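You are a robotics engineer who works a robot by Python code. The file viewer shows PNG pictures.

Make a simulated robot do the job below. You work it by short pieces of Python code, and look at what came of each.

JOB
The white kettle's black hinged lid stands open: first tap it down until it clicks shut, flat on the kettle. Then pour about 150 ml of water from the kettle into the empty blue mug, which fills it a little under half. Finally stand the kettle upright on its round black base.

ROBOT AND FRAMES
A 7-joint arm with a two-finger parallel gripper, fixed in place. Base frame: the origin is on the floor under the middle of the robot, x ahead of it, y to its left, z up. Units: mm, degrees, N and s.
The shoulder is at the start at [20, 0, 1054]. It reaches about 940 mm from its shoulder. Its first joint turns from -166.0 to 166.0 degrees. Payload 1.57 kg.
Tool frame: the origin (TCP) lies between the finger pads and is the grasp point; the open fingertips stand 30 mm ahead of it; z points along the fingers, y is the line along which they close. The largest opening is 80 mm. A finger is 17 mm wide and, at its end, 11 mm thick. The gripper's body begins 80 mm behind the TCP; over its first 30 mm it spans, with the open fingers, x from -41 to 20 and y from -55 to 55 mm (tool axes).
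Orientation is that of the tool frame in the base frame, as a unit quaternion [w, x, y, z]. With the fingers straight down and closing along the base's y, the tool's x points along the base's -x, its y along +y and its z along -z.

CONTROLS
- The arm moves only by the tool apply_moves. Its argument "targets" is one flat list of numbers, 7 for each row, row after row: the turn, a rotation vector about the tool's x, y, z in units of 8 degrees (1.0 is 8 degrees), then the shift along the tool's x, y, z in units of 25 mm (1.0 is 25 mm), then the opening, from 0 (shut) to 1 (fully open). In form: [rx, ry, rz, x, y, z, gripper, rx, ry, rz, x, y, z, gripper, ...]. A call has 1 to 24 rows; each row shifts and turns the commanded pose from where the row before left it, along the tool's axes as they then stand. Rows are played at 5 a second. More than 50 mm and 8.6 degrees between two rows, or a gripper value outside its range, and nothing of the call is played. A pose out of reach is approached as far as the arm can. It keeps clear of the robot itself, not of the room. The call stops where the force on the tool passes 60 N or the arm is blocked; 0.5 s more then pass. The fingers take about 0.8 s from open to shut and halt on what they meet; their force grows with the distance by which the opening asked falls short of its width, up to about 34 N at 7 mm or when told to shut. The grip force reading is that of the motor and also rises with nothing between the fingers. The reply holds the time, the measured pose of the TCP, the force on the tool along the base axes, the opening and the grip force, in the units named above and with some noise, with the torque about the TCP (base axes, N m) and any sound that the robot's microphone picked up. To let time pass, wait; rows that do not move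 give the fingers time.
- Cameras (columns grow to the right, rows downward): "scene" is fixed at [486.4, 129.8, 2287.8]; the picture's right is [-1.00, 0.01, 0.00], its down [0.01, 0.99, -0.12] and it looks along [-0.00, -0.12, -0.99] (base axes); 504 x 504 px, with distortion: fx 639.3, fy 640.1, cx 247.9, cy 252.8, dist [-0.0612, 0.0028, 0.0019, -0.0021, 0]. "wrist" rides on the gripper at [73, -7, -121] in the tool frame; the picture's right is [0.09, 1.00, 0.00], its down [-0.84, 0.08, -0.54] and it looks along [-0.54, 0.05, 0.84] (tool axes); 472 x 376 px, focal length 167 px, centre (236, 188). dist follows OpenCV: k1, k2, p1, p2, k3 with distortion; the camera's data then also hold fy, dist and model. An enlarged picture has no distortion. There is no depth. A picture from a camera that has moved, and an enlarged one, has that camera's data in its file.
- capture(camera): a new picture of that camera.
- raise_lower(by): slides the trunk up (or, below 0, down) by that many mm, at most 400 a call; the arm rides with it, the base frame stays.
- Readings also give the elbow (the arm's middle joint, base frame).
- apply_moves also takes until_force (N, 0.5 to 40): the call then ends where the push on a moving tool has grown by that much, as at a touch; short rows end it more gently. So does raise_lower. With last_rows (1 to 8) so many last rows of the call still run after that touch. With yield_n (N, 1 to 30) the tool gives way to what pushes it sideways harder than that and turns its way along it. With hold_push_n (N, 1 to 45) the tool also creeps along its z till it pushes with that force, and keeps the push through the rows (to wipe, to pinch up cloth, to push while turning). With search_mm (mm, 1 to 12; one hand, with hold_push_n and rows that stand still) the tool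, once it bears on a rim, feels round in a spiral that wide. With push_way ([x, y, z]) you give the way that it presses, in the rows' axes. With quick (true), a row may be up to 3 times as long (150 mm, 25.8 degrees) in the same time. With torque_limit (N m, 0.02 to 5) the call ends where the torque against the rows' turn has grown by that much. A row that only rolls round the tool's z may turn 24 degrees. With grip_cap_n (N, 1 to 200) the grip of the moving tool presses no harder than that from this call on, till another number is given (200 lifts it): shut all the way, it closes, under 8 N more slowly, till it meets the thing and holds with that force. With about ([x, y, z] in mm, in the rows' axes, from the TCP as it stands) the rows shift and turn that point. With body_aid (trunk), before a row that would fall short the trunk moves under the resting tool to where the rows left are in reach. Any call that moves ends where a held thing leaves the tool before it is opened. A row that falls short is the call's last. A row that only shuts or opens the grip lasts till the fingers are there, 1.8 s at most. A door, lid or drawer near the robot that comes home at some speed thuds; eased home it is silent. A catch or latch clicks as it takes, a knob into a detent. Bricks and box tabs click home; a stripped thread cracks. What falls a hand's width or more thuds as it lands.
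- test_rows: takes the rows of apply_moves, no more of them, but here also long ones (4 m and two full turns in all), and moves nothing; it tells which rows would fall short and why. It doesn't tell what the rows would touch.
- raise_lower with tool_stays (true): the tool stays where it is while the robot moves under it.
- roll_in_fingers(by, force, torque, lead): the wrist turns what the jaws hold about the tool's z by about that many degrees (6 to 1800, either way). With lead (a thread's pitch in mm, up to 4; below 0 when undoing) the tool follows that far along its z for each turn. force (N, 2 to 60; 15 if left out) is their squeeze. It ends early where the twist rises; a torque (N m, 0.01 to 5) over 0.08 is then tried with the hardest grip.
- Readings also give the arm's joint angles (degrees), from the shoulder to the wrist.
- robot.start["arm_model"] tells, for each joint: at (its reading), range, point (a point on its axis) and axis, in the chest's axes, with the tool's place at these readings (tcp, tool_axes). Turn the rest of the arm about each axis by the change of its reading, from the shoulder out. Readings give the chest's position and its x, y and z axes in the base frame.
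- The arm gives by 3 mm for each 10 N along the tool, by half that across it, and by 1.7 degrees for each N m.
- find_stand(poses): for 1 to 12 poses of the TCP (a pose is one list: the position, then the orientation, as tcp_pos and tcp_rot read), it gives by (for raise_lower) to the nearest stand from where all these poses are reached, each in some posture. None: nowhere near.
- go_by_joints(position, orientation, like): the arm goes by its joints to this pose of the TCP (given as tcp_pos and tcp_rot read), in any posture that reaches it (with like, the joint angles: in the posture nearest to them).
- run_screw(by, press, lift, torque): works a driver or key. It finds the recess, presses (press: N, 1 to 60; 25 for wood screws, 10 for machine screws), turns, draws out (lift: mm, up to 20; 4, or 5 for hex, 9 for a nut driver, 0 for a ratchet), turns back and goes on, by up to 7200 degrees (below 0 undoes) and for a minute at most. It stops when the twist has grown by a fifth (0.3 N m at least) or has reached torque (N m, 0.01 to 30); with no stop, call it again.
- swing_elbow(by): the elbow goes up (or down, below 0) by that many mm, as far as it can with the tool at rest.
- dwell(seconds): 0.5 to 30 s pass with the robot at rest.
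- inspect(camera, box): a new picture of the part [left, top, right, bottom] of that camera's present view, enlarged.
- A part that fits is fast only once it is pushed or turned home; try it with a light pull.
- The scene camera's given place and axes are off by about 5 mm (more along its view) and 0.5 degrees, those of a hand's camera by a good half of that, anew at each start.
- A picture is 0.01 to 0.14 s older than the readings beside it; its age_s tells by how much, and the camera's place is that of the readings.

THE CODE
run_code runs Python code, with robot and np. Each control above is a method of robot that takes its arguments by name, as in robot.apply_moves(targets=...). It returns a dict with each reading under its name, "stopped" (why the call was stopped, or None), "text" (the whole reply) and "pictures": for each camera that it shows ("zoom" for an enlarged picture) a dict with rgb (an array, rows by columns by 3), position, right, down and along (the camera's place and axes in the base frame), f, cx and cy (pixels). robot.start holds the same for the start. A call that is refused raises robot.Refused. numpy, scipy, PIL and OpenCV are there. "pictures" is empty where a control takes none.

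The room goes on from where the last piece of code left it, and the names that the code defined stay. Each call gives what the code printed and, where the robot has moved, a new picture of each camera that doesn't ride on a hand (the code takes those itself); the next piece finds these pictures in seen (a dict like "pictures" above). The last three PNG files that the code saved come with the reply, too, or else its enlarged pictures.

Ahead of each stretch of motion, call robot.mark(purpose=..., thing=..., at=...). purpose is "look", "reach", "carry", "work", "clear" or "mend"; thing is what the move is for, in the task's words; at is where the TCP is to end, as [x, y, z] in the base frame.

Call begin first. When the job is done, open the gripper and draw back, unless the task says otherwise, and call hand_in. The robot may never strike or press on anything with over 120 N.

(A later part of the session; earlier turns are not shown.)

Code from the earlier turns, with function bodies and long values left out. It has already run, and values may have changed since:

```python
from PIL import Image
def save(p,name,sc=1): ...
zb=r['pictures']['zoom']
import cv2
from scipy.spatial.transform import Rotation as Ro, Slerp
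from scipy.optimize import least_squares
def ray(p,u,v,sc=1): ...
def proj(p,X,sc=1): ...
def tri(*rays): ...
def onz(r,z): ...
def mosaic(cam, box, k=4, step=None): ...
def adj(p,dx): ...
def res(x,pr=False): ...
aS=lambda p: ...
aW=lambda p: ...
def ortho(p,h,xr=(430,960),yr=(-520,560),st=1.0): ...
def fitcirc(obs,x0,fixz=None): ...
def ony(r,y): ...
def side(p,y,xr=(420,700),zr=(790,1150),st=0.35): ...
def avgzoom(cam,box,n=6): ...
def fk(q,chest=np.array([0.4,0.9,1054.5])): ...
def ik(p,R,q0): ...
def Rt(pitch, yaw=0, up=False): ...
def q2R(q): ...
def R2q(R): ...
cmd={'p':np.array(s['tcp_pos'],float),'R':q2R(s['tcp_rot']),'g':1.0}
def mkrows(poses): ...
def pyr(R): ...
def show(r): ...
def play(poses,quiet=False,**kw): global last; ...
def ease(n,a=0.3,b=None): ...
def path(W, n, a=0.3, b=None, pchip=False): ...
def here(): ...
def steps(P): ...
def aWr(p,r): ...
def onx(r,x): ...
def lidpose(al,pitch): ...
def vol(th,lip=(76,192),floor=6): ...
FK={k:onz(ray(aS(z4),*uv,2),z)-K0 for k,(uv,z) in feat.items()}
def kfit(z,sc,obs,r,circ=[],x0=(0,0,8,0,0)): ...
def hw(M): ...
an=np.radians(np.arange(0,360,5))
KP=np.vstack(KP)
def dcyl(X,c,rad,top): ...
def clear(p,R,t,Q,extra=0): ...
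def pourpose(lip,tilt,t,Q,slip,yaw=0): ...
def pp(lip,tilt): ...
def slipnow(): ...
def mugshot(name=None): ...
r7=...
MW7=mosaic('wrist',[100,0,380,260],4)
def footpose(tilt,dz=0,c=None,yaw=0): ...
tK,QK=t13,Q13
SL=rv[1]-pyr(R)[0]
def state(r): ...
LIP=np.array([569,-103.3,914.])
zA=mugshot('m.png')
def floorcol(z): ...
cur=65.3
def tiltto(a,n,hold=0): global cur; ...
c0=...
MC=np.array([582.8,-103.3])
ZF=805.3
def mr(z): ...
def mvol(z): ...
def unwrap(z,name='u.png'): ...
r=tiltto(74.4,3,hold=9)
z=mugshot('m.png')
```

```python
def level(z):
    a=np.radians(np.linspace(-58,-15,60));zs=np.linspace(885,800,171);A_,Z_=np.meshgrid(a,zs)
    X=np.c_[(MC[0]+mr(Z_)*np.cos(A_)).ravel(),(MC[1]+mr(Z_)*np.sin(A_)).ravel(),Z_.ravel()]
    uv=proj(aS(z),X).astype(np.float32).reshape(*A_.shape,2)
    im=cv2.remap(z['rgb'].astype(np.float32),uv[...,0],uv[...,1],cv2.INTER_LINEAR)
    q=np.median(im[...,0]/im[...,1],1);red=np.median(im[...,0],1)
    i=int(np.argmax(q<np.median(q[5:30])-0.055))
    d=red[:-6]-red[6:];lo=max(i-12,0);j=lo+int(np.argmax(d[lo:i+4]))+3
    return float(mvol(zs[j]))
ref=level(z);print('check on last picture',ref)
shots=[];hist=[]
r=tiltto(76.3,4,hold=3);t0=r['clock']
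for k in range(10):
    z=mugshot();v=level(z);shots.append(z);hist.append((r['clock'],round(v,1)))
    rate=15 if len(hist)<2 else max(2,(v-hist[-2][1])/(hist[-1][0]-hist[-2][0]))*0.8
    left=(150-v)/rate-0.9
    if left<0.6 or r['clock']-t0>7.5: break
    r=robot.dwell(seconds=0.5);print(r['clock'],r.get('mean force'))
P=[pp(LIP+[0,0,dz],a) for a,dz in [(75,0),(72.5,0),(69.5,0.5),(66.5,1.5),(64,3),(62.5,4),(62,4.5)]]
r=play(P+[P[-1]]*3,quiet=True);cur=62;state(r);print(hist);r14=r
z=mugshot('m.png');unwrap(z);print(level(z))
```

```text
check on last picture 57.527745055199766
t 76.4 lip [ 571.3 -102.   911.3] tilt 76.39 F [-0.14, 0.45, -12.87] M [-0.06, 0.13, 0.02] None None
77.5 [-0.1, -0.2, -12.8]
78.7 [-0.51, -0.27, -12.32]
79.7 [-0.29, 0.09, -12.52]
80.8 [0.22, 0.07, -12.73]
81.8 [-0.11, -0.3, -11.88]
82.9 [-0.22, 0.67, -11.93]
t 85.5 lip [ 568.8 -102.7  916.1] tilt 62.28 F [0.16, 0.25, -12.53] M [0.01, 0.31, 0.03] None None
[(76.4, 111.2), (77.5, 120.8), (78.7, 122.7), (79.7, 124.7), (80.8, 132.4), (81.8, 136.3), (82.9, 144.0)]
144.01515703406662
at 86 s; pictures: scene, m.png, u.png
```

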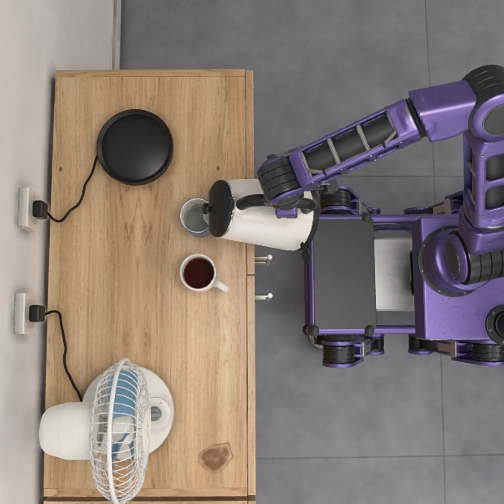

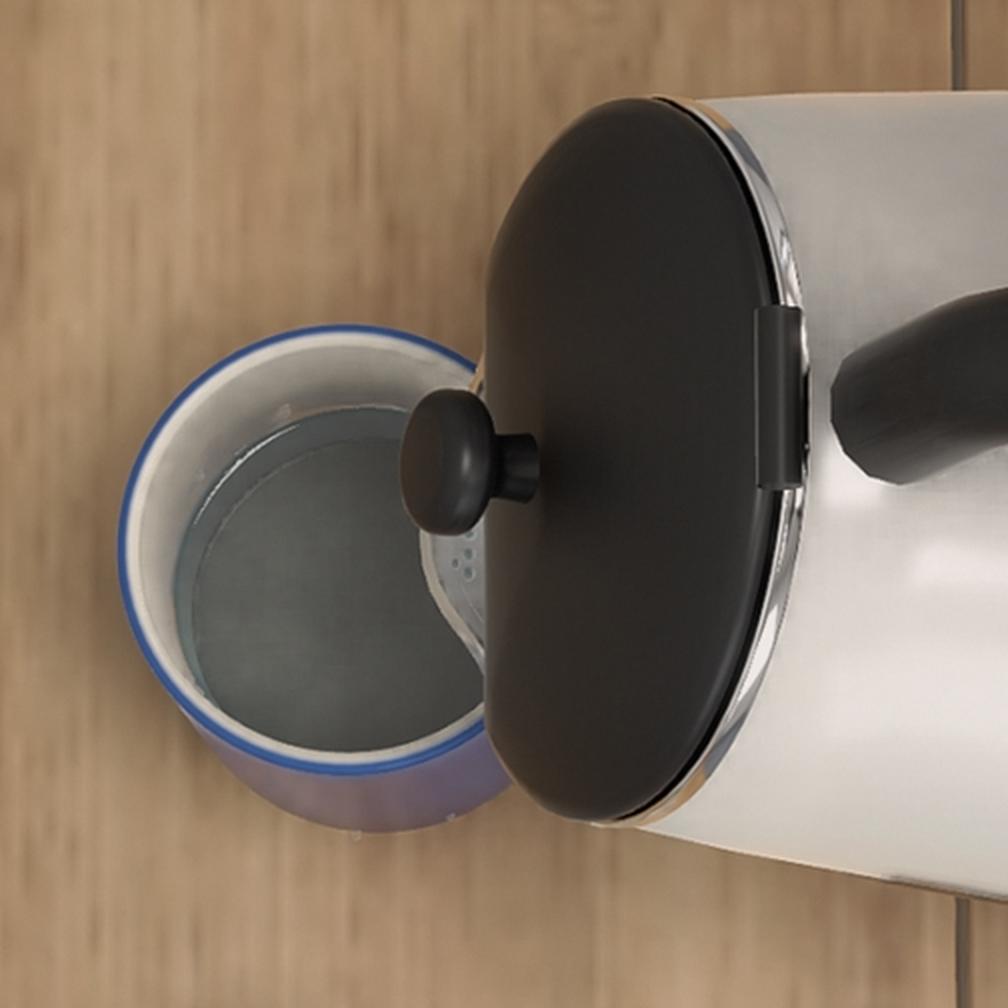

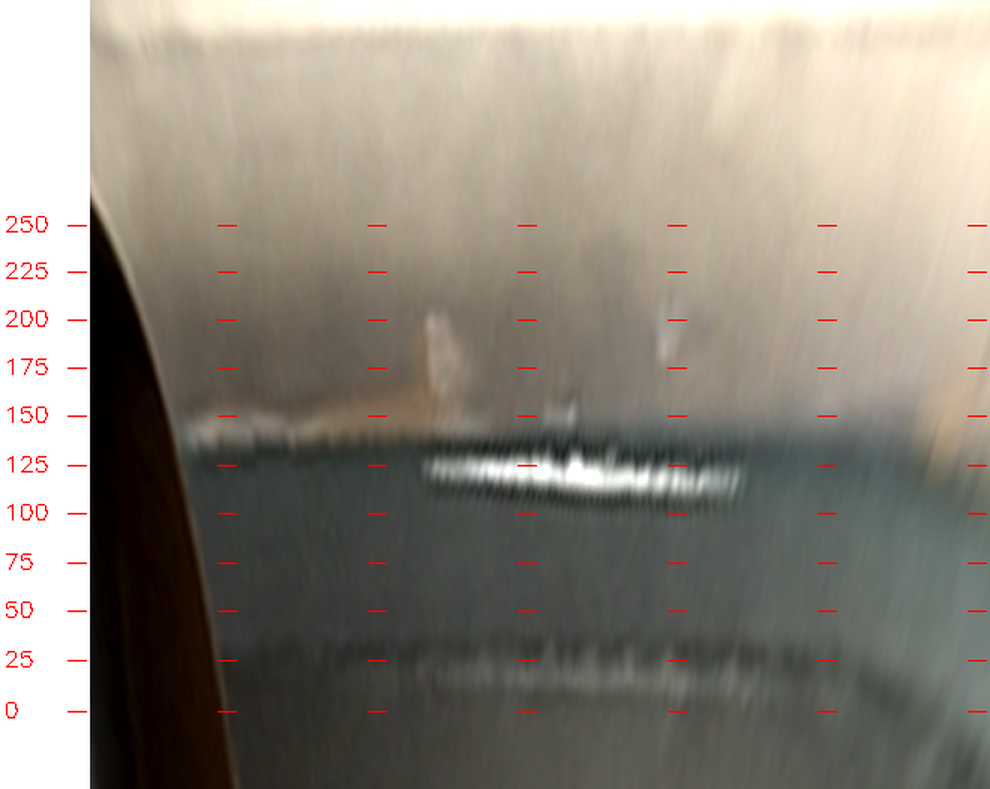

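```python
r=robot.dwell(seconds=3);print(r['text']);r14=r
print('before',np.mean([13.72,13.92,13.92,13.59,13.91,13.83]))
R=q2R(r['tcp_rot']);p=np.array(r['tcp_pos']);cmd['p']=p.copy();cmd['R']=Rt(pyr(R)[0])
A7=aWr(MW7,r7)
print('base top',fitcirc([(aS(zb),2,[(117,500),(505,124),(887,500),(505,874),(230,235),(775,235),(775,762)]),(A7,1,[(120,440),(150,500),(230,551),(330,570),(190,387),(300,410)])],[730,-280,90,830]))
print('base inner',fitcirc([(aS(zb),2,[(170,505),(505,179),(841,505),(505,834)]),(A7,1,[(142,440),(170,492),(240,540),(320,555)])],[730,-280,80,825]))
BC=np.array([735.5,-281.6,815.])
def standpose(c,tilt=0,yaw=0):
    R=Rt(tilt-SL,yaw);return [*(np.array(c)-R@tK),tilt-SL,yaw,0]
for yaw in (0,-10,-20):
    E=standpose(BC+[0,0,32],-1.2,yaw)
    W=[here(),[372,-125,1035,86,0,0],[395,-205,1035,68,yaw*.3,0],[490,E[1]+12,1015,50,yaw*.7,0],[600,E[1]+1,975,38,yaw,0],E]
    P=path(W,21,0.3)
    L=P+[(np.array(E[:3])-[0,0,32],Rt(36,yaw),0),(np.array(E[:3])-[0,0,32]-90*Rt(20,yaw)[:,2],Rt(36,yaw),0.6)]
    print(yaw,np.round(E,1),np.min([clear(p,R,tK,QK) for p,R,g in P],0),robot.test_rows(targets=mkrows(L))['text'])
    if yaw==0:
        P0=P;print(steps(P))
        for p,R,g in P: print(p.round(0),pyr(R)[0],clear(p,R,tK,QK))
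MW14=mosaic('wrist',[100,0,380,260],4);save(MW14,'MW14.png')
```

```text
clock: 88.7
tcp_pos: [388.3, -103.4, 1024.0]
tcp_rot: [-0.072, -0.001, 0.997, -0.001]
contact_force: [-0.8, -1.2, -12.3]
mean force: [0.06, -0.12, -12.28]
moment: [0.02, 0.29, -0.03]
grip_width: 22.7
gripper_force: 34.0
joint angles: [78.5, 36.1, 85.1, 112.2, -35.9, 77.3, 20.4]
elbow: [98.0, -204.3, 1344.6]
trunk travel left (down, up): [-70.0, 45.0]
chest position: [-0.2, -1.1, 1054.6]
chest axes: [[1.0, 0.0, -0.0006], [0.0, 1.0, 0.0001], [0.0006, -0.0001, 1.0]]
before 13.815
base top (array([ 735.4, -281.9,   90.2,  823.9]), array([ 0.1, -0.6, -0.2,  0.5,  0.2, -1.4,  0.8, -0. ,  1.1,  1.1, -1.7,  0.9, -0.7]))
base inner (array([ 735.6, -282. ,   79. ,  817.2]), array([ 0. , -0.7, -0.4,  0.7,  0.7, -0.9,  2.1, -1.7]))
0 [ 634.6 -282.9  929.8   34.8    0.     0. ] [ 45.  73.  19. 279.  19.] every row is in reach
(array([ 2.,  6.,  9., 12., 16., 22., 25., 26., 26., 25., 26., 26., 28., 28., 28., 27., 25., 22., 17., 11.,  4.]), array([0.8, 2.4, 3.8, 4.8, 5.1, 4.9, 4.6, 4.3, 4.2, 4. , 3.9, 3.7, 3.5, 3.2, 2.9, 2.5, 1.9, 1.3, 0.9, 0.5, 0.2]))
[ 387. -105. 1025.] 97.43 [ 56.  73.  19. 279. 179.]
[ 383. -108. 1027.] 95.02 [ 57.  81.  23. 282. 183.]
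[ 378. -114. 1031.] 91.21 [ 58.  92.  29. 286. 189.]
[ 372. -124. 1035.] 86.46 [ 57. 105.  35. 295. 197.]
[ 371. -140. 1037.] 81.39 [ 55. 118.  38. 308. 204.]
[ 375. -161. 1038.] 76.45 [ 58. 131.  36. 325. 196.]
[ 384. -185. 1037.] 71.85 [ 64. 142.  34. 343. 178.]
[ 397. -207. 1035.] 67.53 [ 69. 150.  33. 361. 156.]
[ 413. -227. 1031.] 63.35 [ 74. 157.  33. 376. 129.]
[ 432. -244. 1027.] 59.32 [ 78. 161.  39. 388. 103.]
[ 453. -257. 1022.] 55.45 [ 83. 162.  48. 395.  79.]
[ 477. -267. 1017.] 51.77 [ 87. 155.  48. 392.  65.]
[ 503. -274. 1013.] 48.29 [ 91. 151.  51. 388.  66.]
[ 531. -278. 1007.] 45.07 [ 95. 148.  40. 384.  69.]
[ 558. -280.  999.] 42.15 [ 95. 148.  36. 381.  70.]
[ 583. -281.  988.] 39.67 [ 91. 152.  39. 381.  66.]
[ 602. -282.  973.] 37.76 [ 82. 157.  46. 383.  56.]
[ 617. -282.  956.] 36.42 [ 69. 162.  55. 388.  44.]
[ 627. -283.  942.] 35.51 [ 57. 167.  62. 393.  31.]
[ 633. -283.  933.] 34.96 [ 48. 170.  67. 396.  22.]
[ 635. -283.  930.] 34.78 [ 45. 171.  69. 397.  19.]
-10 [ 635.9 -265.3  929.8   34.8  -10.     0. ] [ 45.  73.  19. 279.  19.] every row is in reach
-20 [ 640.3 -248.3  929.8   34.8  -20.     0. ] [ 45.  73.  19. 279.  19.] every row is in reach
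at 89 s; pictures: scene, MW14.png
```

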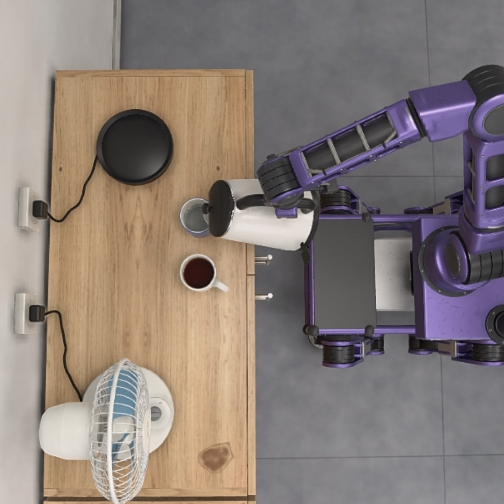

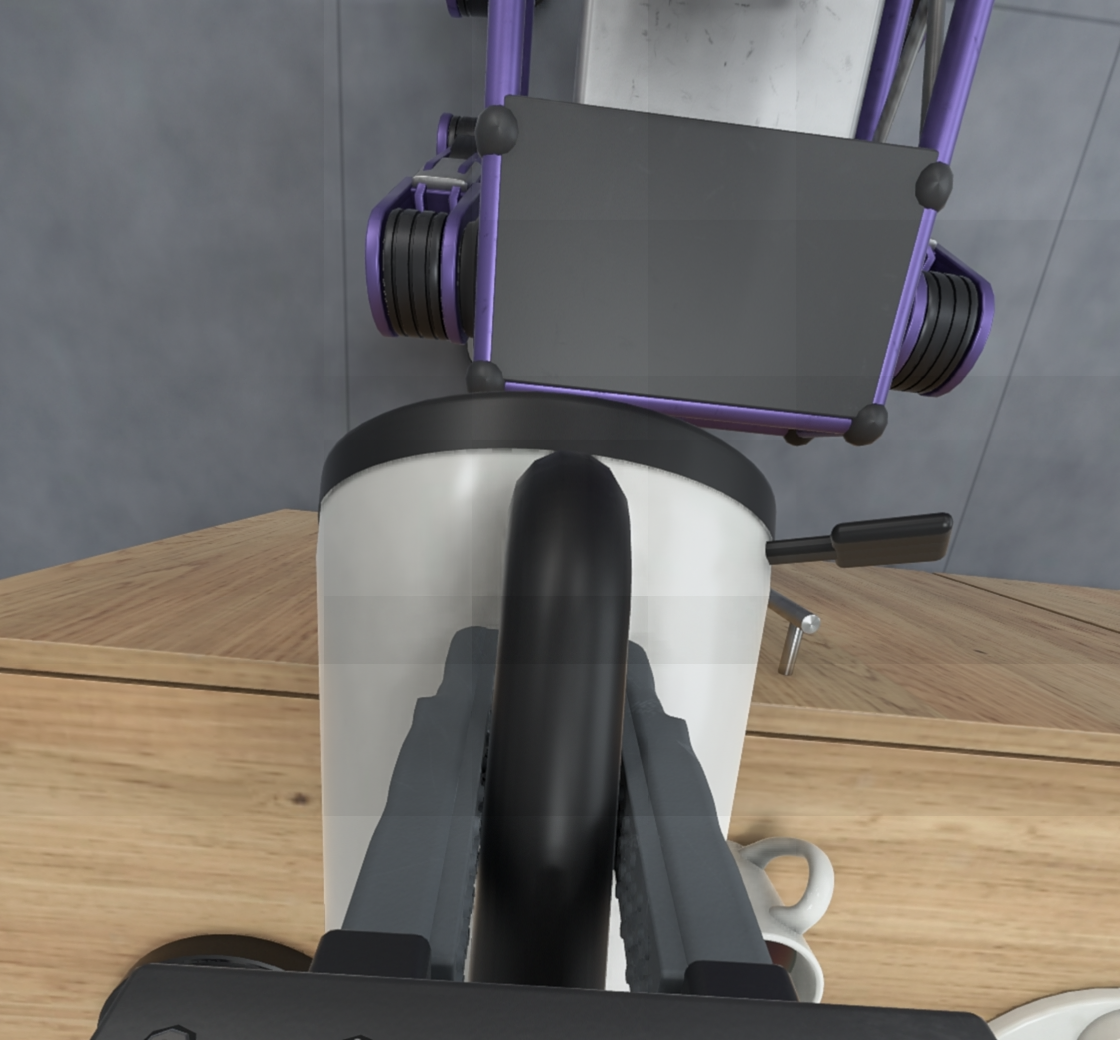

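```python
robot.mark(purpose='carry',thing="the white kettle, onto its round black base",at=[636,-283,900])
r=play(P0+[P0[-1]]);r15=r
MW15=mosaic('wrist',[100,0,380,260],4);save(MW15,'MW15.png')
z15=avgzoom('scene',[65,60,205,200],2);save(z15,'z15.png',2)
```

```text
clock: 94.1
tcp_pos: [636.2, -283.1, 931.8]
tcp_rot: [0.463, -0.001, 0.886, -0.003]
contact_force: [-0.3, 0.8, -11.9]
moment: [-0.02, 0.99, 0.0]
grip_width: 22.7
gripper_force: 33.6
joint angles: [74.1, 60.0, 60.6, 99.3, -118.0, 9.0, 62.0]
elbow: [138.4, -299.3, 1220.4]
joints allow a turn about the tool's z of: [160.0, -280.0]
trunk travel left (down, up): [-69.0, 46.0]
chest position: [0.8, -0.6, 1054.4]
chest axes: [[1.0, 0.0, -0.001], [0.0, 1.0, 0.0004], [0.001, -0.0004, 1.0]]
pitch,yaw,roll [34.82 -0.06 -0.36] cmd [ 634.6 -282.9  929.8] [34.78 -0.    0.  ]
at 94 s; pictures: scene, MW15.png, z15.png
```

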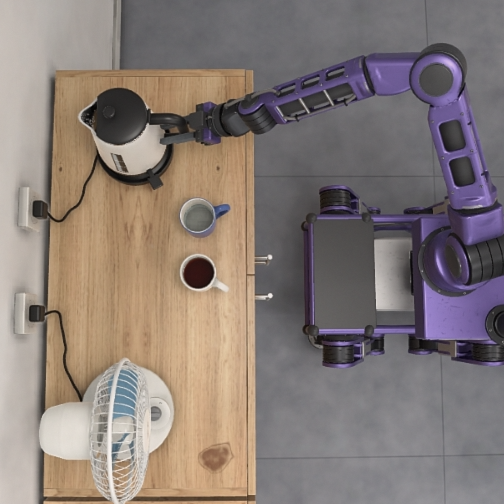

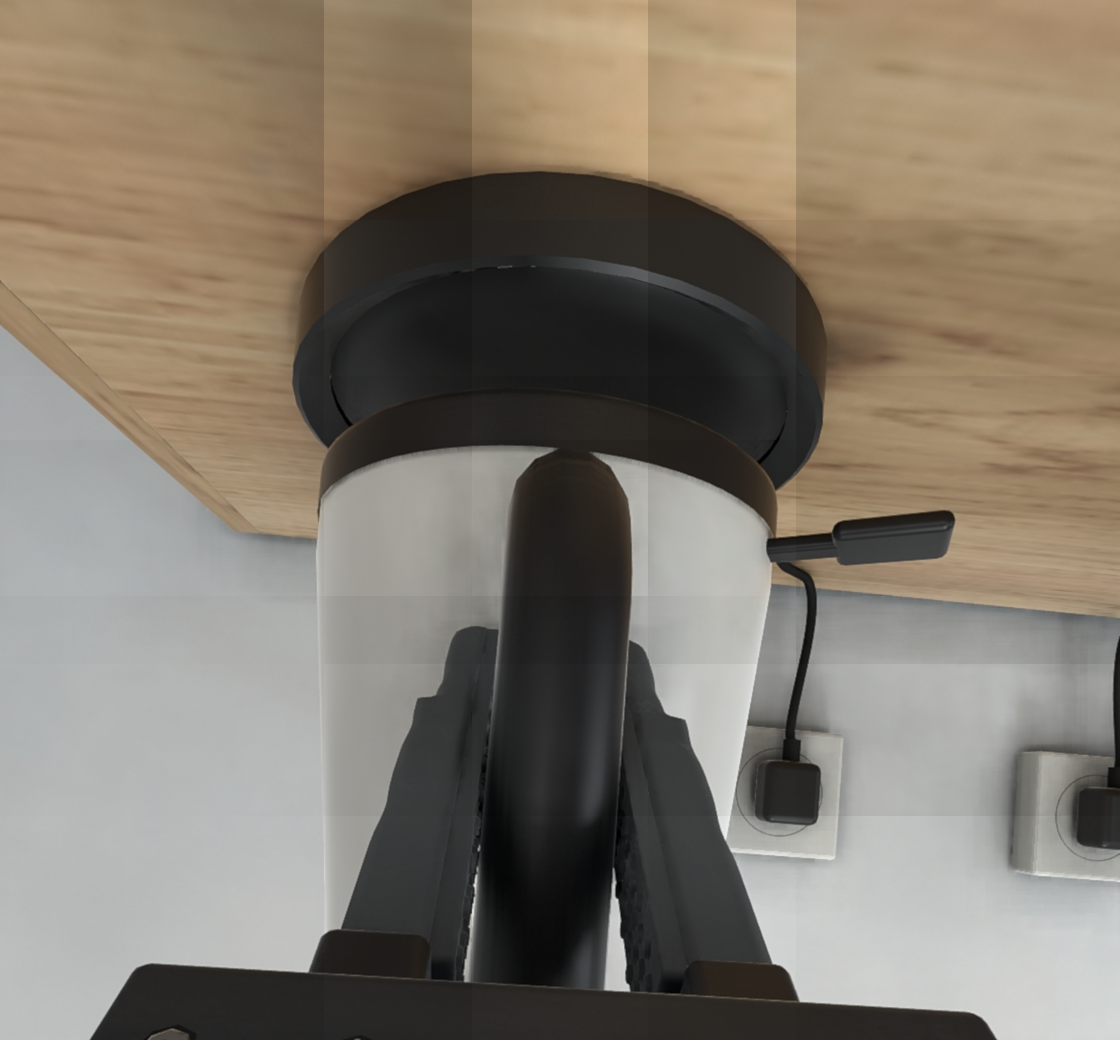

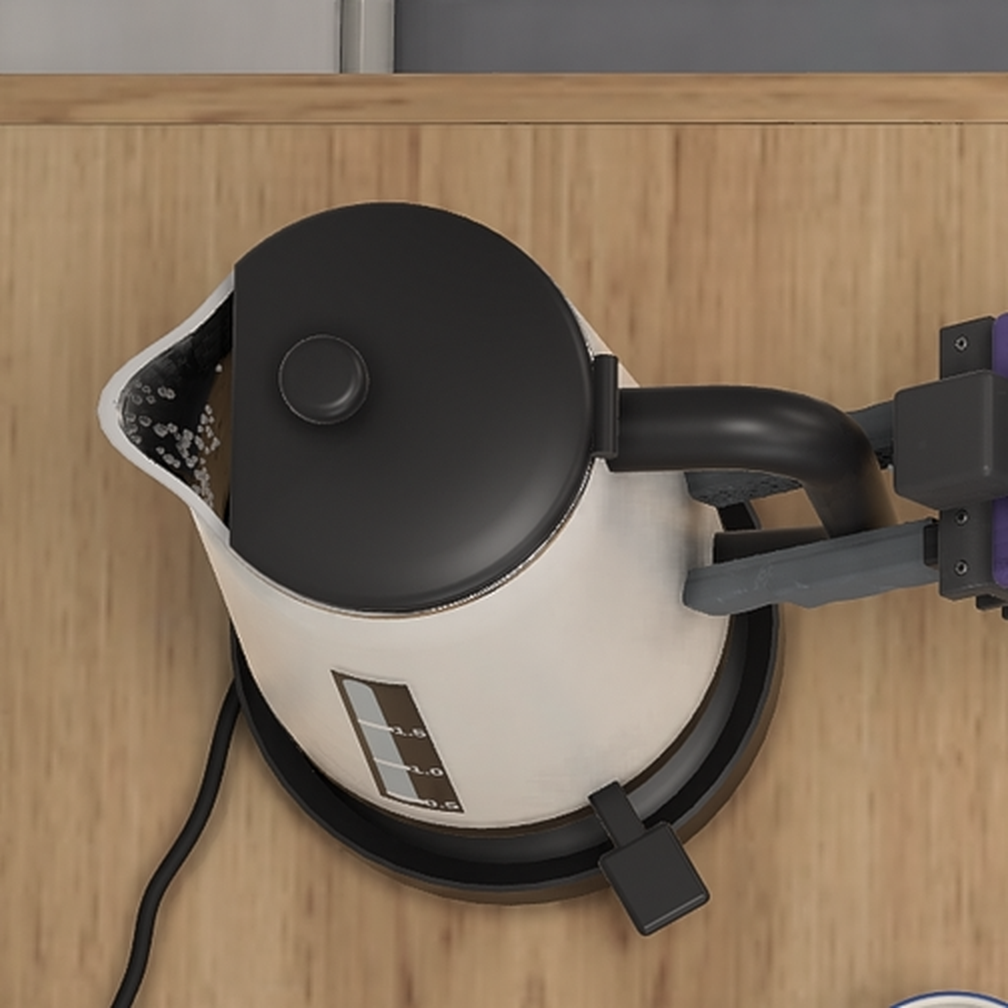

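```python
A15=aWr(MW15,r15)
t15,Q15=kfit(z15,2,{'knob':(324,379),'tip':(97,410),'cutA':(234,267),'cutB':(231,547),'hinge':(606,407),'sw1':(712,897),'sw2':(645,937),'sw3':(664,821)},r15,x0=(0,0,0,0,0))
R=q2R(r15['tcp_rot']);p=np.array(r15['tcp_pos']);print('centre',p+R@t15,'rot',np.degrees(Ro.from_matrix(R@Q15).as_rotvec()),'old',p+R@tK)
print('base top',fitcirc([(aS(zb),2,[(117,500),(505,124),(887,500),(505,874),(230,235),(775,235),(775,762)]),(A15,1,[(292,378),(305,420),(530,256),(400,274),(680,281),(822,425),(800,470)])],[730,-280,90,830]))
print('base inner',fitcirc([(aS(zb),2,[(170,505),(505,179),(841,505),(505,834)]),(A15,1,[(330,375),(343,418),(789,415),(768,458)])],[730,-280,80,825]))
print('base bottom',fitcirc([(aS(zb),2,[(520,895),(897,520),(790,785),(350,857)]),(A15,1,[(540,171),(420,189),(335,240),(670,192),(780,258)])],[730,-280,90,803]))
def fitR(p,pts,rad,x0):
    f=lambda x:[np.hypot(*(onz(ray(p,u,v),x[2])[:2]-x[:2]))-rad for u,v in pts]
    return least_squares(f,x0).x.round(1)
print('foot (wrist)',fitcirc([(A15,1,[(525,388),(420,402),(340,438),(650,406),(745,455)]),(aS(z15),2,[(490,836),(560,826),(680,738),(718,670),(400,820)])],[736,-282,78,849]))
im=(255*(MW15['rgb']/255.)**0.55).astype(np.uint8)
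for X,c in [(p+(t15+KP[:72]@Q15.T)@R.T,(255,0,0)),(np.c_[735.5+90*np.cos(an),-281.7+90*np.sin(an),np.full(72,824)],(0,255,0))]:
    for u in proj(A15,X): cv2.circle(im,tuple(int(round(a)) for a in u),1,c,-1)
Image.fromarray(im[130:620,260:860]).resize((1200,980),Image.LANCZOS).save('ov.png')
```

```text
slip [ 0.77  1.06  0.2  -0.47 -0.21] [ 0.4  0.5 -0.9 -0.2 -0.2  0.1  0.  -0.1 -0.2  0.4  0.1 -0.3  0.3 -0.1 -1.5 -0.9 -0.1 -0.8  1.5  0.8]
centre [ 737.60593556 -281.70576864  847.86024497] rot [-0.31203089 -1.49354815  0.9461353 ] old [ 737.04493063 -282.46306412  848.94602062]
base top (array([ 736.5, -281.8,   90.6,  819.1]), array([-0.4,  0.8, -0. , -1.2,  0.9, -0.2, -0.2, -0.4, -0.9,  0.1, -0.3,  0.6,  0.7,  0.5]))
base inner (array([ 736. , -281.3,   79.2,  814.5]), array([ 0. ,  0.8, -0.4, -0.9,  0.1, -0.8,  1.1,  0. ]))
base bottom (array([ 734.7, -280.9,   89.2,  798.8]), array([-0.1, -0.2,  0.5, -0. , -0. ,  0. ,  0.1,  0.1, -0.3]))
foot (wrist) (array([ 736.6, -281.3,   76.1,  841.7]), array([ 0.3, -1.5,  0.7,  0.8,  0. , -0.2,  0.1, -0.7,  0.4,  0.1]))
at 94 s; pictures: ov.png
```

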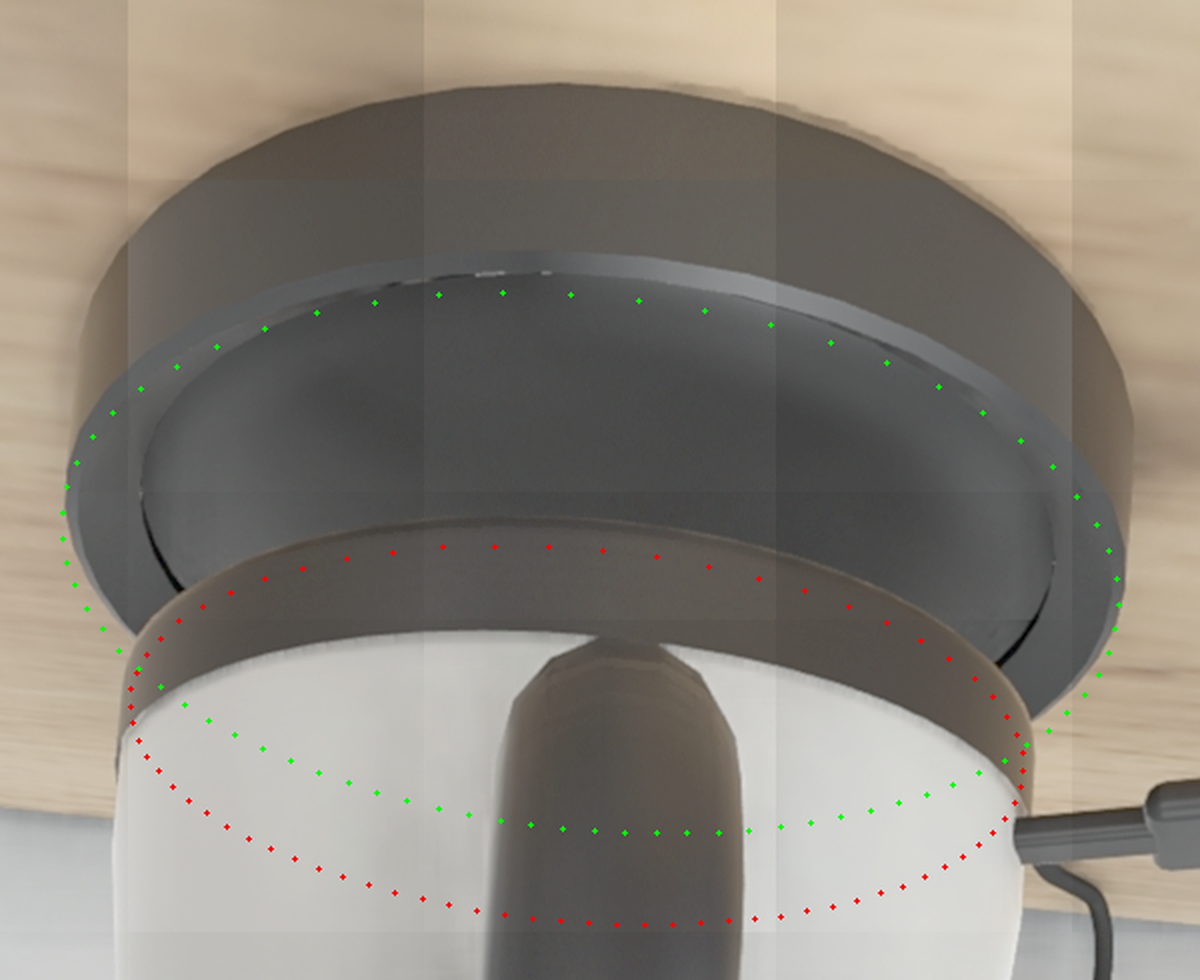

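```python
cmd['p']=np.array(r15['tcp_pos'],float);cmd['R']=q2R(r15['tcp_rot'])
P=[(np.array([x,-283.0,z]),Rt(a),0.0) for x,z,a in [(636.3,928,35.0),(636.4,923,35.3),(636.5,918,35.6),(636.6,913,35.9),(636.7,908.5,36.1),(636.7,905,36.2),(636.7,902.5,36.3),(636.7,900.5,36.5),(636.8,898.7,36.9),(636.9,897,37.3),(637,895.5,37.5),(637,894,37.6)]]
r=play(P,until_force=10);r16=r
MW16=mosaic('wrist',[100,0,380,260],4);Image.fromarray((255*(MW16['rgb']/255.)**0.6).astype(np.uint8)).save('MW16.png')
z16=avgzoom('scene',[65,60,205,200],2);save(z16,'z16.png',2)
```

```text
clock: 96.6
tcp_pos: [634.8, -281.1, 902.5]
tcp_rot: [0.458, 0.001, 0.889, 0.0]
contact_force: [1.6, -0.4, -3.8]
moment: [-0.01, 0.65, -0.05]
grip_width: 22.7
gripper_force: 34.2
joint angles: [74.9, 65.3, 62.4, 99.3, -121.6, 12.3, 61.3]
elbow: [141.2, -314.9, 1189.6]
joints allow a turn about the tool's z of: [160.0, -280.0]
trunk travel left (down, up): [-70.0, 45.0]
chest position: [0.3, -0.5, 1054.3]
chest axes: [[1.0, 0.0, -0.0004], [0.0, 1.0, 0.0002], [0.0004, -0.0002, 1.0]]
stopped in row 10: the force on the tool changed by as much as was asked; the commanded pose now lies on the row's line, as far along as the tool got
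pitch,yaw,roll [35.49 -0.1   0.05] cmd [ 634.8 -281.1  902.5] [35.49 -0.1   0.05]
at 97 s; pictures: scene, MW16.png, z16.png
```

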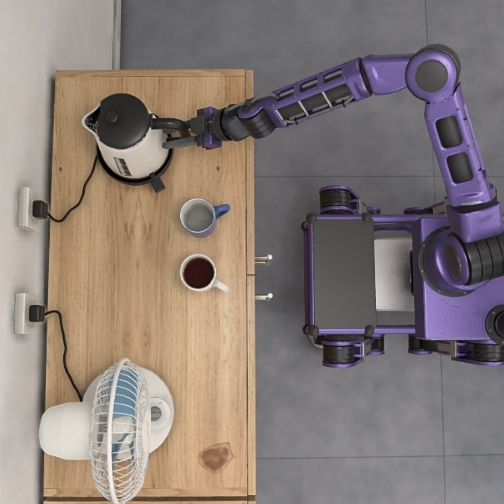

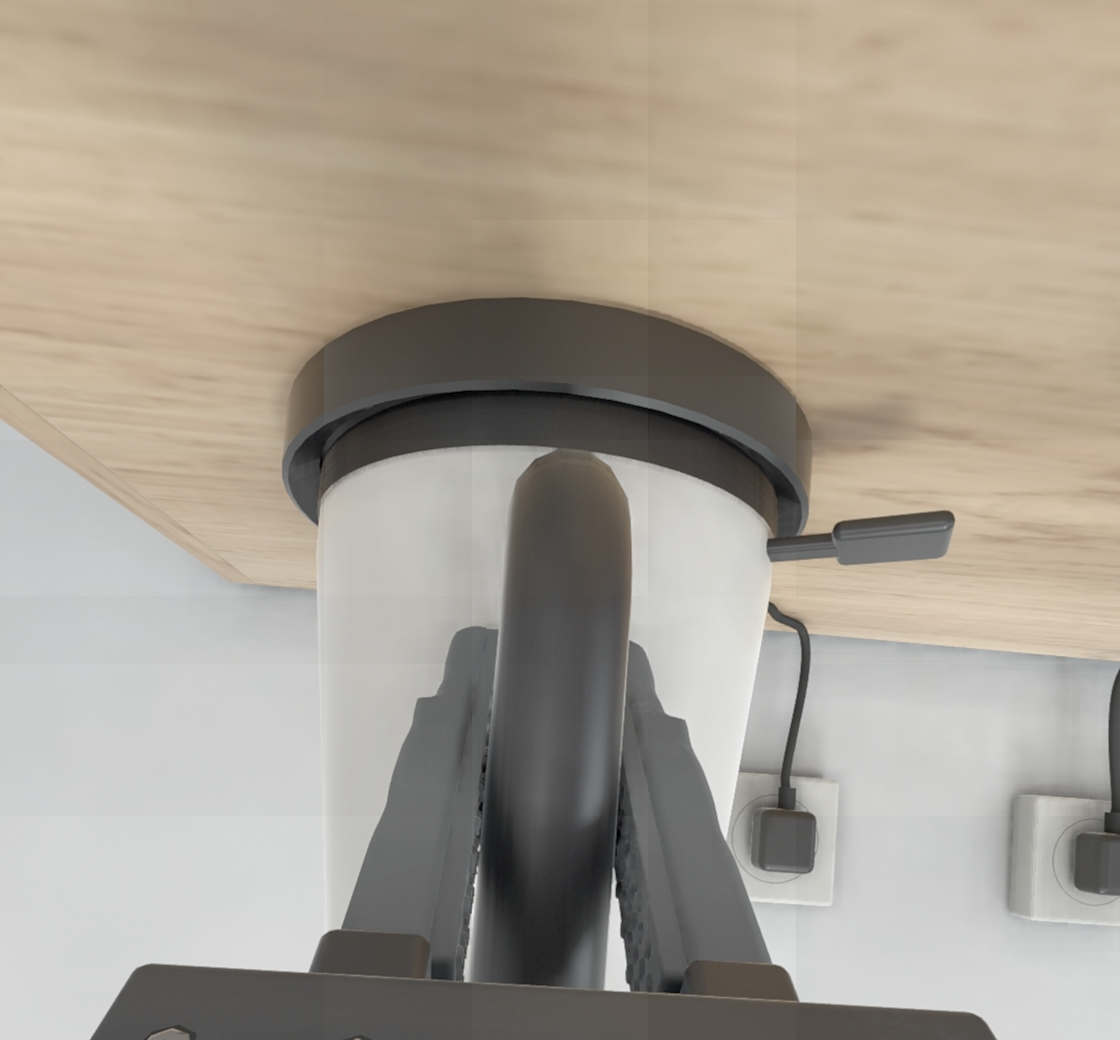

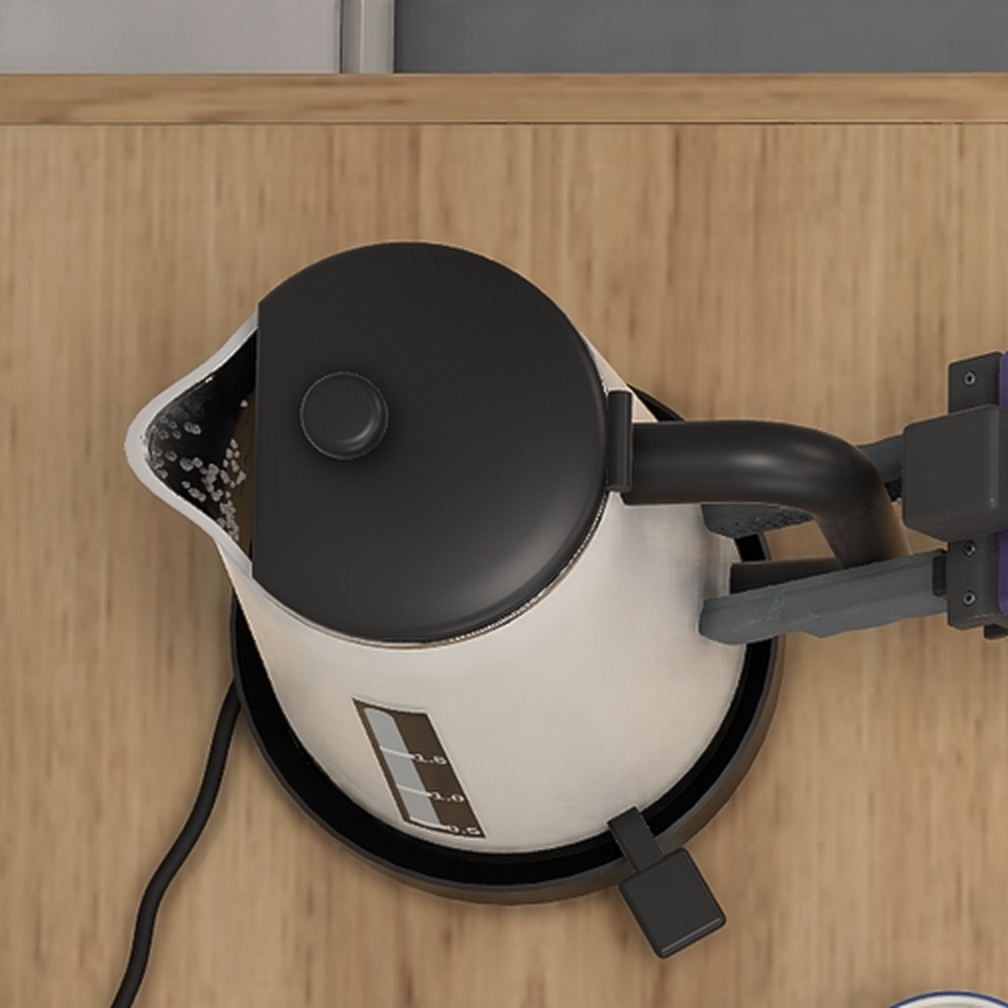

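```python
t16,Q16=kfit(z16,2,{'knob':(344,416),'tip':(124,447),'cutA':(258,305),'cutB':(254,579),'hinge':(620,441),'sw1':(727,920),'sw2':(662,959),'sw3':(680,846)},r16,x0=(0,0,0,0,0))
R=q2R(r16['tcp_rot']);p=np.array(r16['tcp_pos']);print('centre',p+R@t16,'rot',np.degrees(Ro.from_matrix(R@Q16).as_rotvec()))
P=[(p+[1.0,-0.8,-1.2],Rt(36.3),0.0),(p+[1.8,-1.4,-2.4],Rt(37.1),0.0)]
r=play(P+[P[-1]]*2);r17=r
```

```text
slip [-1.69 -0.75  0.07 -0.23 -0.35] [-0.8 -0.4 -0.5 -0.3  0.2 -0.2 -0.5 -1.  -0.6  0.8 -0.1  0.1  0.8  0.8 -1.2 -0.2 -0.4 -0.   1.8  0.9]
centre [ 735.36573474 -279.73043866  820.66133502] rot [-0.14771783 -0.95276504  0.79429398]
clock: 97.6
tcp_pos: [637.6, -281.8, 902.5]
tcp_rot: [0.453, -0.005, 0.891, 0.003]
contact_force: [-0.6, -1.2, 1.0]
mean force: [-0.55, 0.55, -0.32]
moment: [-0.06, -0.23, 0.21]
grip_width: 22.7
gripper_force: 34.2
joint angles: [72.6, 62.6, 58.5, 97.7, -117.3, 8.6, 59.7]
elbow: [146.6, -303.2, 1201.7]
joints allow a turn about the tool's z of: [160.0, -280.0]
trunk travel left (down, up): [-70.0, 45.0]
chest position: [0.4, 0.3, 1054.1]
chest axes: [[1.0, 0.0, 0.0], [0.0, 1.0, 0.0], [0.0, 0.0, 1.0]]
pitch,yaw,roll [36.1   0.67  0.05] cmd [ 636.6 -282.5  900.1] [37.1 -0.   0. ]
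at 98 s; pictures: scene
```

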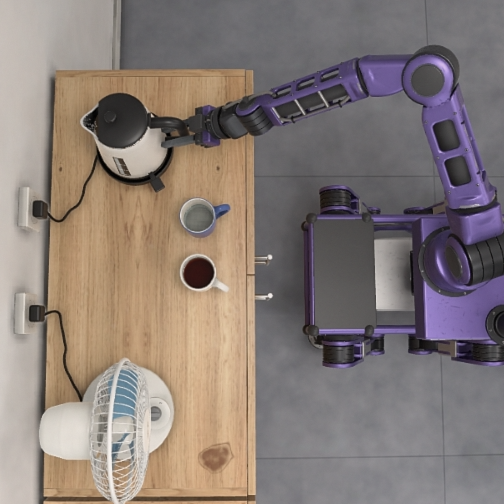

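```python
p=cmd['p'].copy()
P=[(p,cmd['R'],0.6)]+path([[*p,37.1,0,0.6],[*(p+[-50,0,28]),38,0,0.8],[*(p+[-140,0,95]),42,0,1.0]],8,0.35)
t=robot.test_rows(targets=mkrows(P));print(t['text'],steps(P))
robot.mark(purpose='clear',thing="the white kettle",at=[round(float(v)) for v in P[-1][0]])
r=play(P);r18=r
MW18=mosaic('wrist',[100,40,420,260],4);Image.fromarray((255*(MW18['rgb']/255.)**0.7).astype(np.uint8)).save('MW18.png')
z18=avgzoom('scene',[65,60,205,200],2);save(z18,'z18.png',2)
zm18=avgzoom('scene',[160,178,240,258],4);save(zm18,'zm18.png',2);print('level',level(zm18))
```

```text
every row is in reach (array([ 0.,  8., 21., 28., 28., 28., 28., 21.,  8.]), array([0. , 0.1, 0.3, 0.5, 0.8, 1. , 1.1, 0.9, 0.3]))
clock: 100.6
tcp_pos: [499.9, -283.7, 997.6]
tcp_rot: [0.399, -0.001, 0.917, 0.001]
contact_force: [-0.2, 0.5, 0.5]
moment: [-0.02, -0.02, 0.03]
grip_width: 77.9
gripper_force: 0.0
joint angles: [72.4, 23.9, 35.9, 116.3, -113.8, -18.3, 77.0]
elbow: [93.5, -155.4, 1373.2]
joints allow a turn about the tool's z of: [100.0, -290.0]
trunk travel left (down, up): [-70.0, 45.0]
chest position: [0.4, 0.3, 1054.3]
chest axes: [[1.0, 0.0, -0.0001], [0.0, 1.0, 0.0], [0.0001, 0.0, 1.0]]
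pitch,yaw,roll [42.97  0.15  0.06] cmd [ 496.6 -282.5  995.1] [42. -0.  0.]
level 145.95524167984888
at 101 s; pictures: scene, MW18.png, z18.png, zm18.png
```

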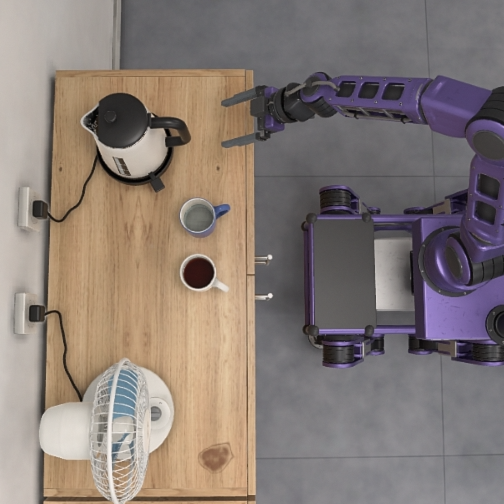

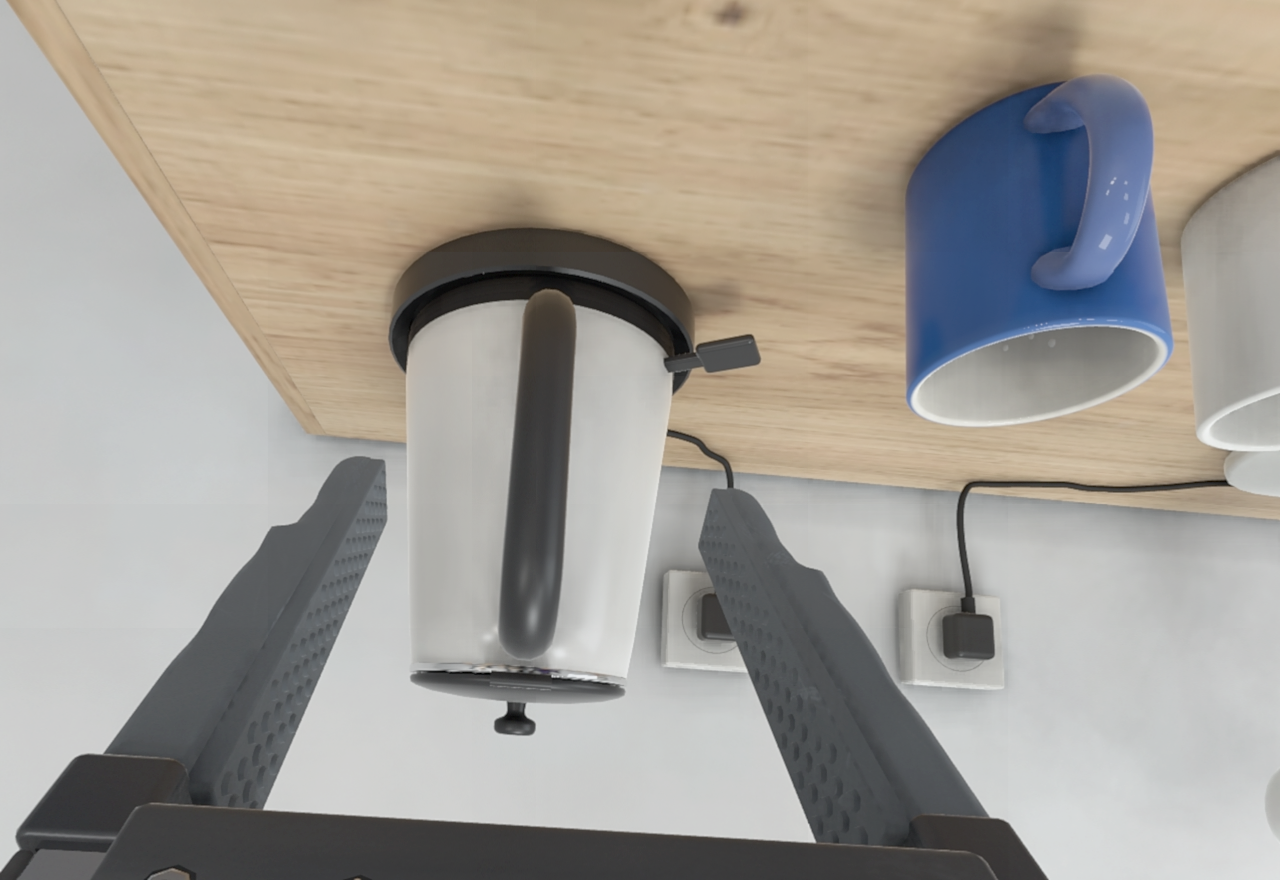

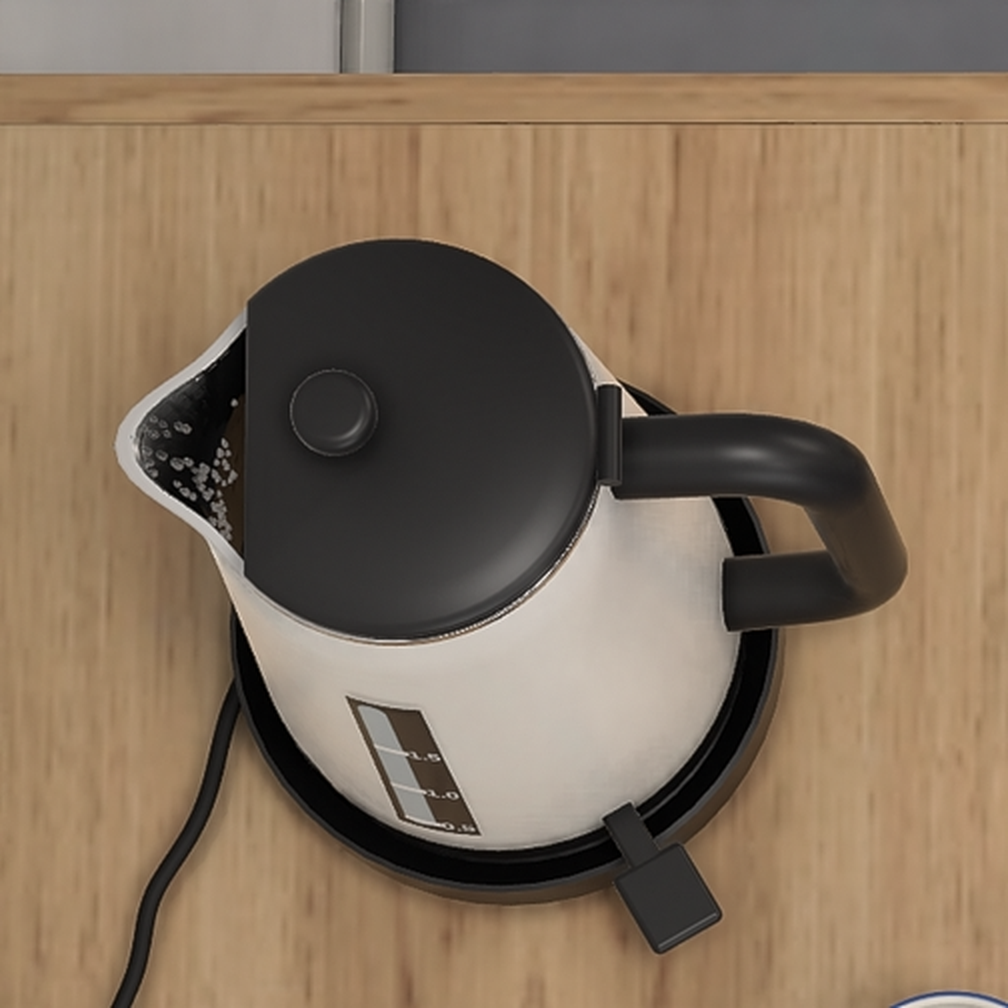

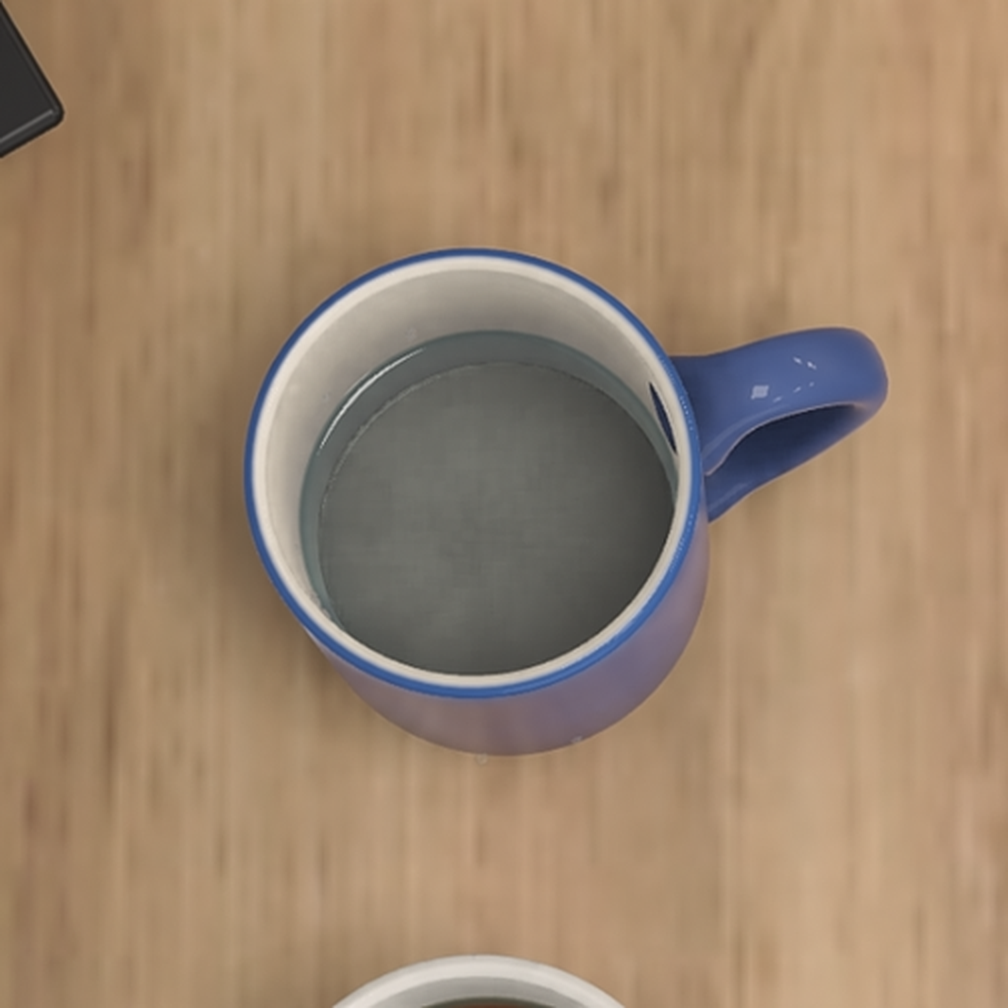

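```python
A18=aWr(MW18,r18)
obs={'knob':(334,412),'tip':(114,445),'cutA':(247,303),'cutB':(245,577),'hinge':(610,435),'sw1':(723,914),'sw2':(659,954),'sw3':(676,840)}
def f(x):
    Q=Ro.from_rotvec(np.radians(x[3:])).as_matrix();e=[]
    for k,uv in obs.items(): e+=list(proj(aS(z18),x[:3]+Q@FK[k],2)[0]-uv)
    for k,uv in {'knob':(515,725),'hinge':(520,682),'sw1':(752,337),'sw2':(761,363)}.items(): e+=list(proj(A18,x[:3]+Q@FK[k])[0]-uv)
    return e
so=least_squares(f,[736,-281,816,0,0,0]);print(so.x.round(1),np.round(so.fun,1))
MS1=mosaic('scene',[0,50,290,504],3);save(MS1,'MS1.png')
```

```text
[ 737.5 -281.5  817.1    0.    -0.5    1.3] [-0.8 -0.4  0.3 -0.6 -0.9  1.1  0.2 -1.1 -0.1  0.5 -1.  -0.2 -0.3 -0.3  3.   2.2  0.1  4.7  0.4 -3.3 -1.6  1.1 -0.7 -1.4]
at 101 s; pictures: MS1.png
```

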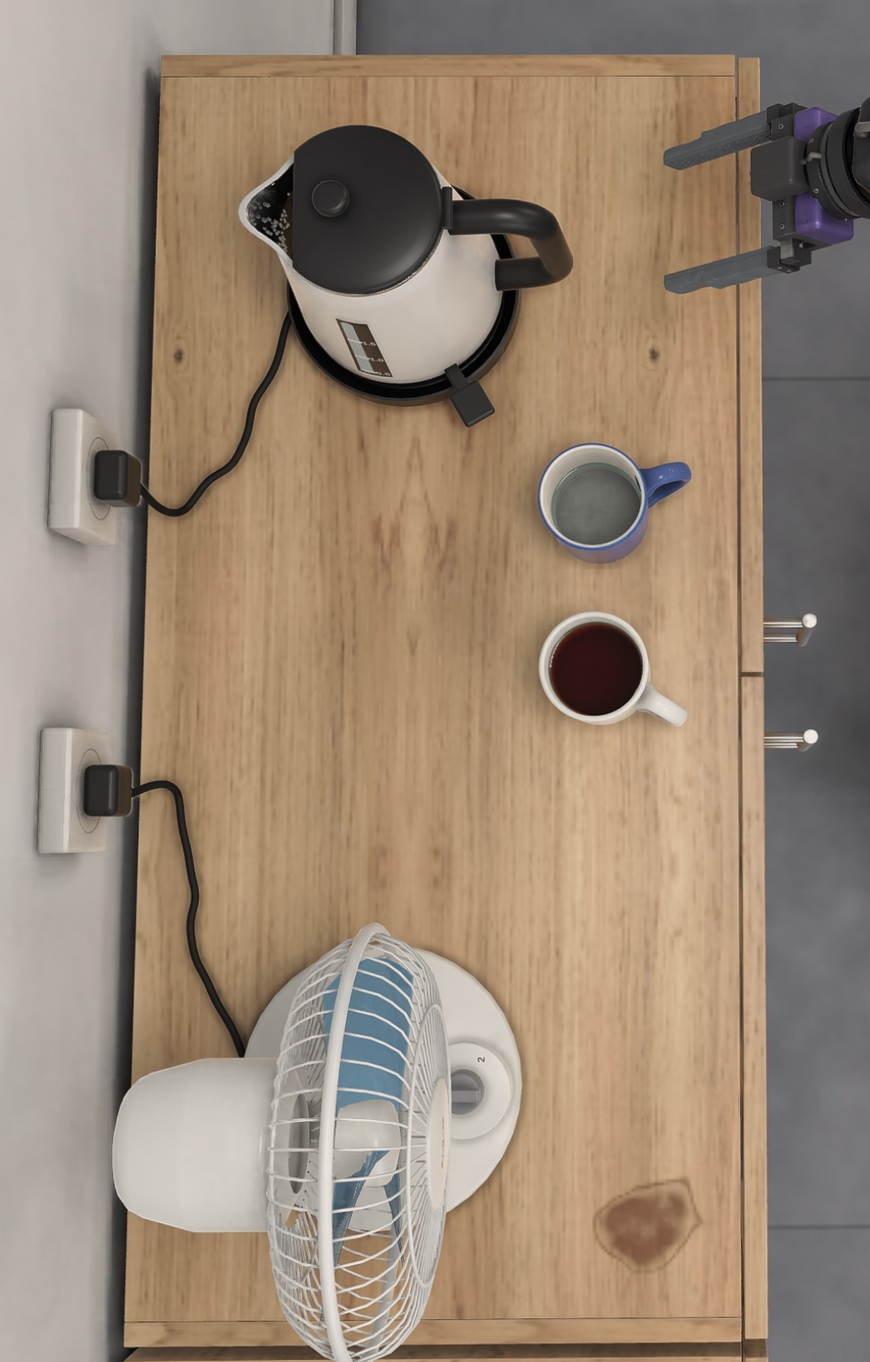

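Request:
hand_in()

```text
Handed in.
```

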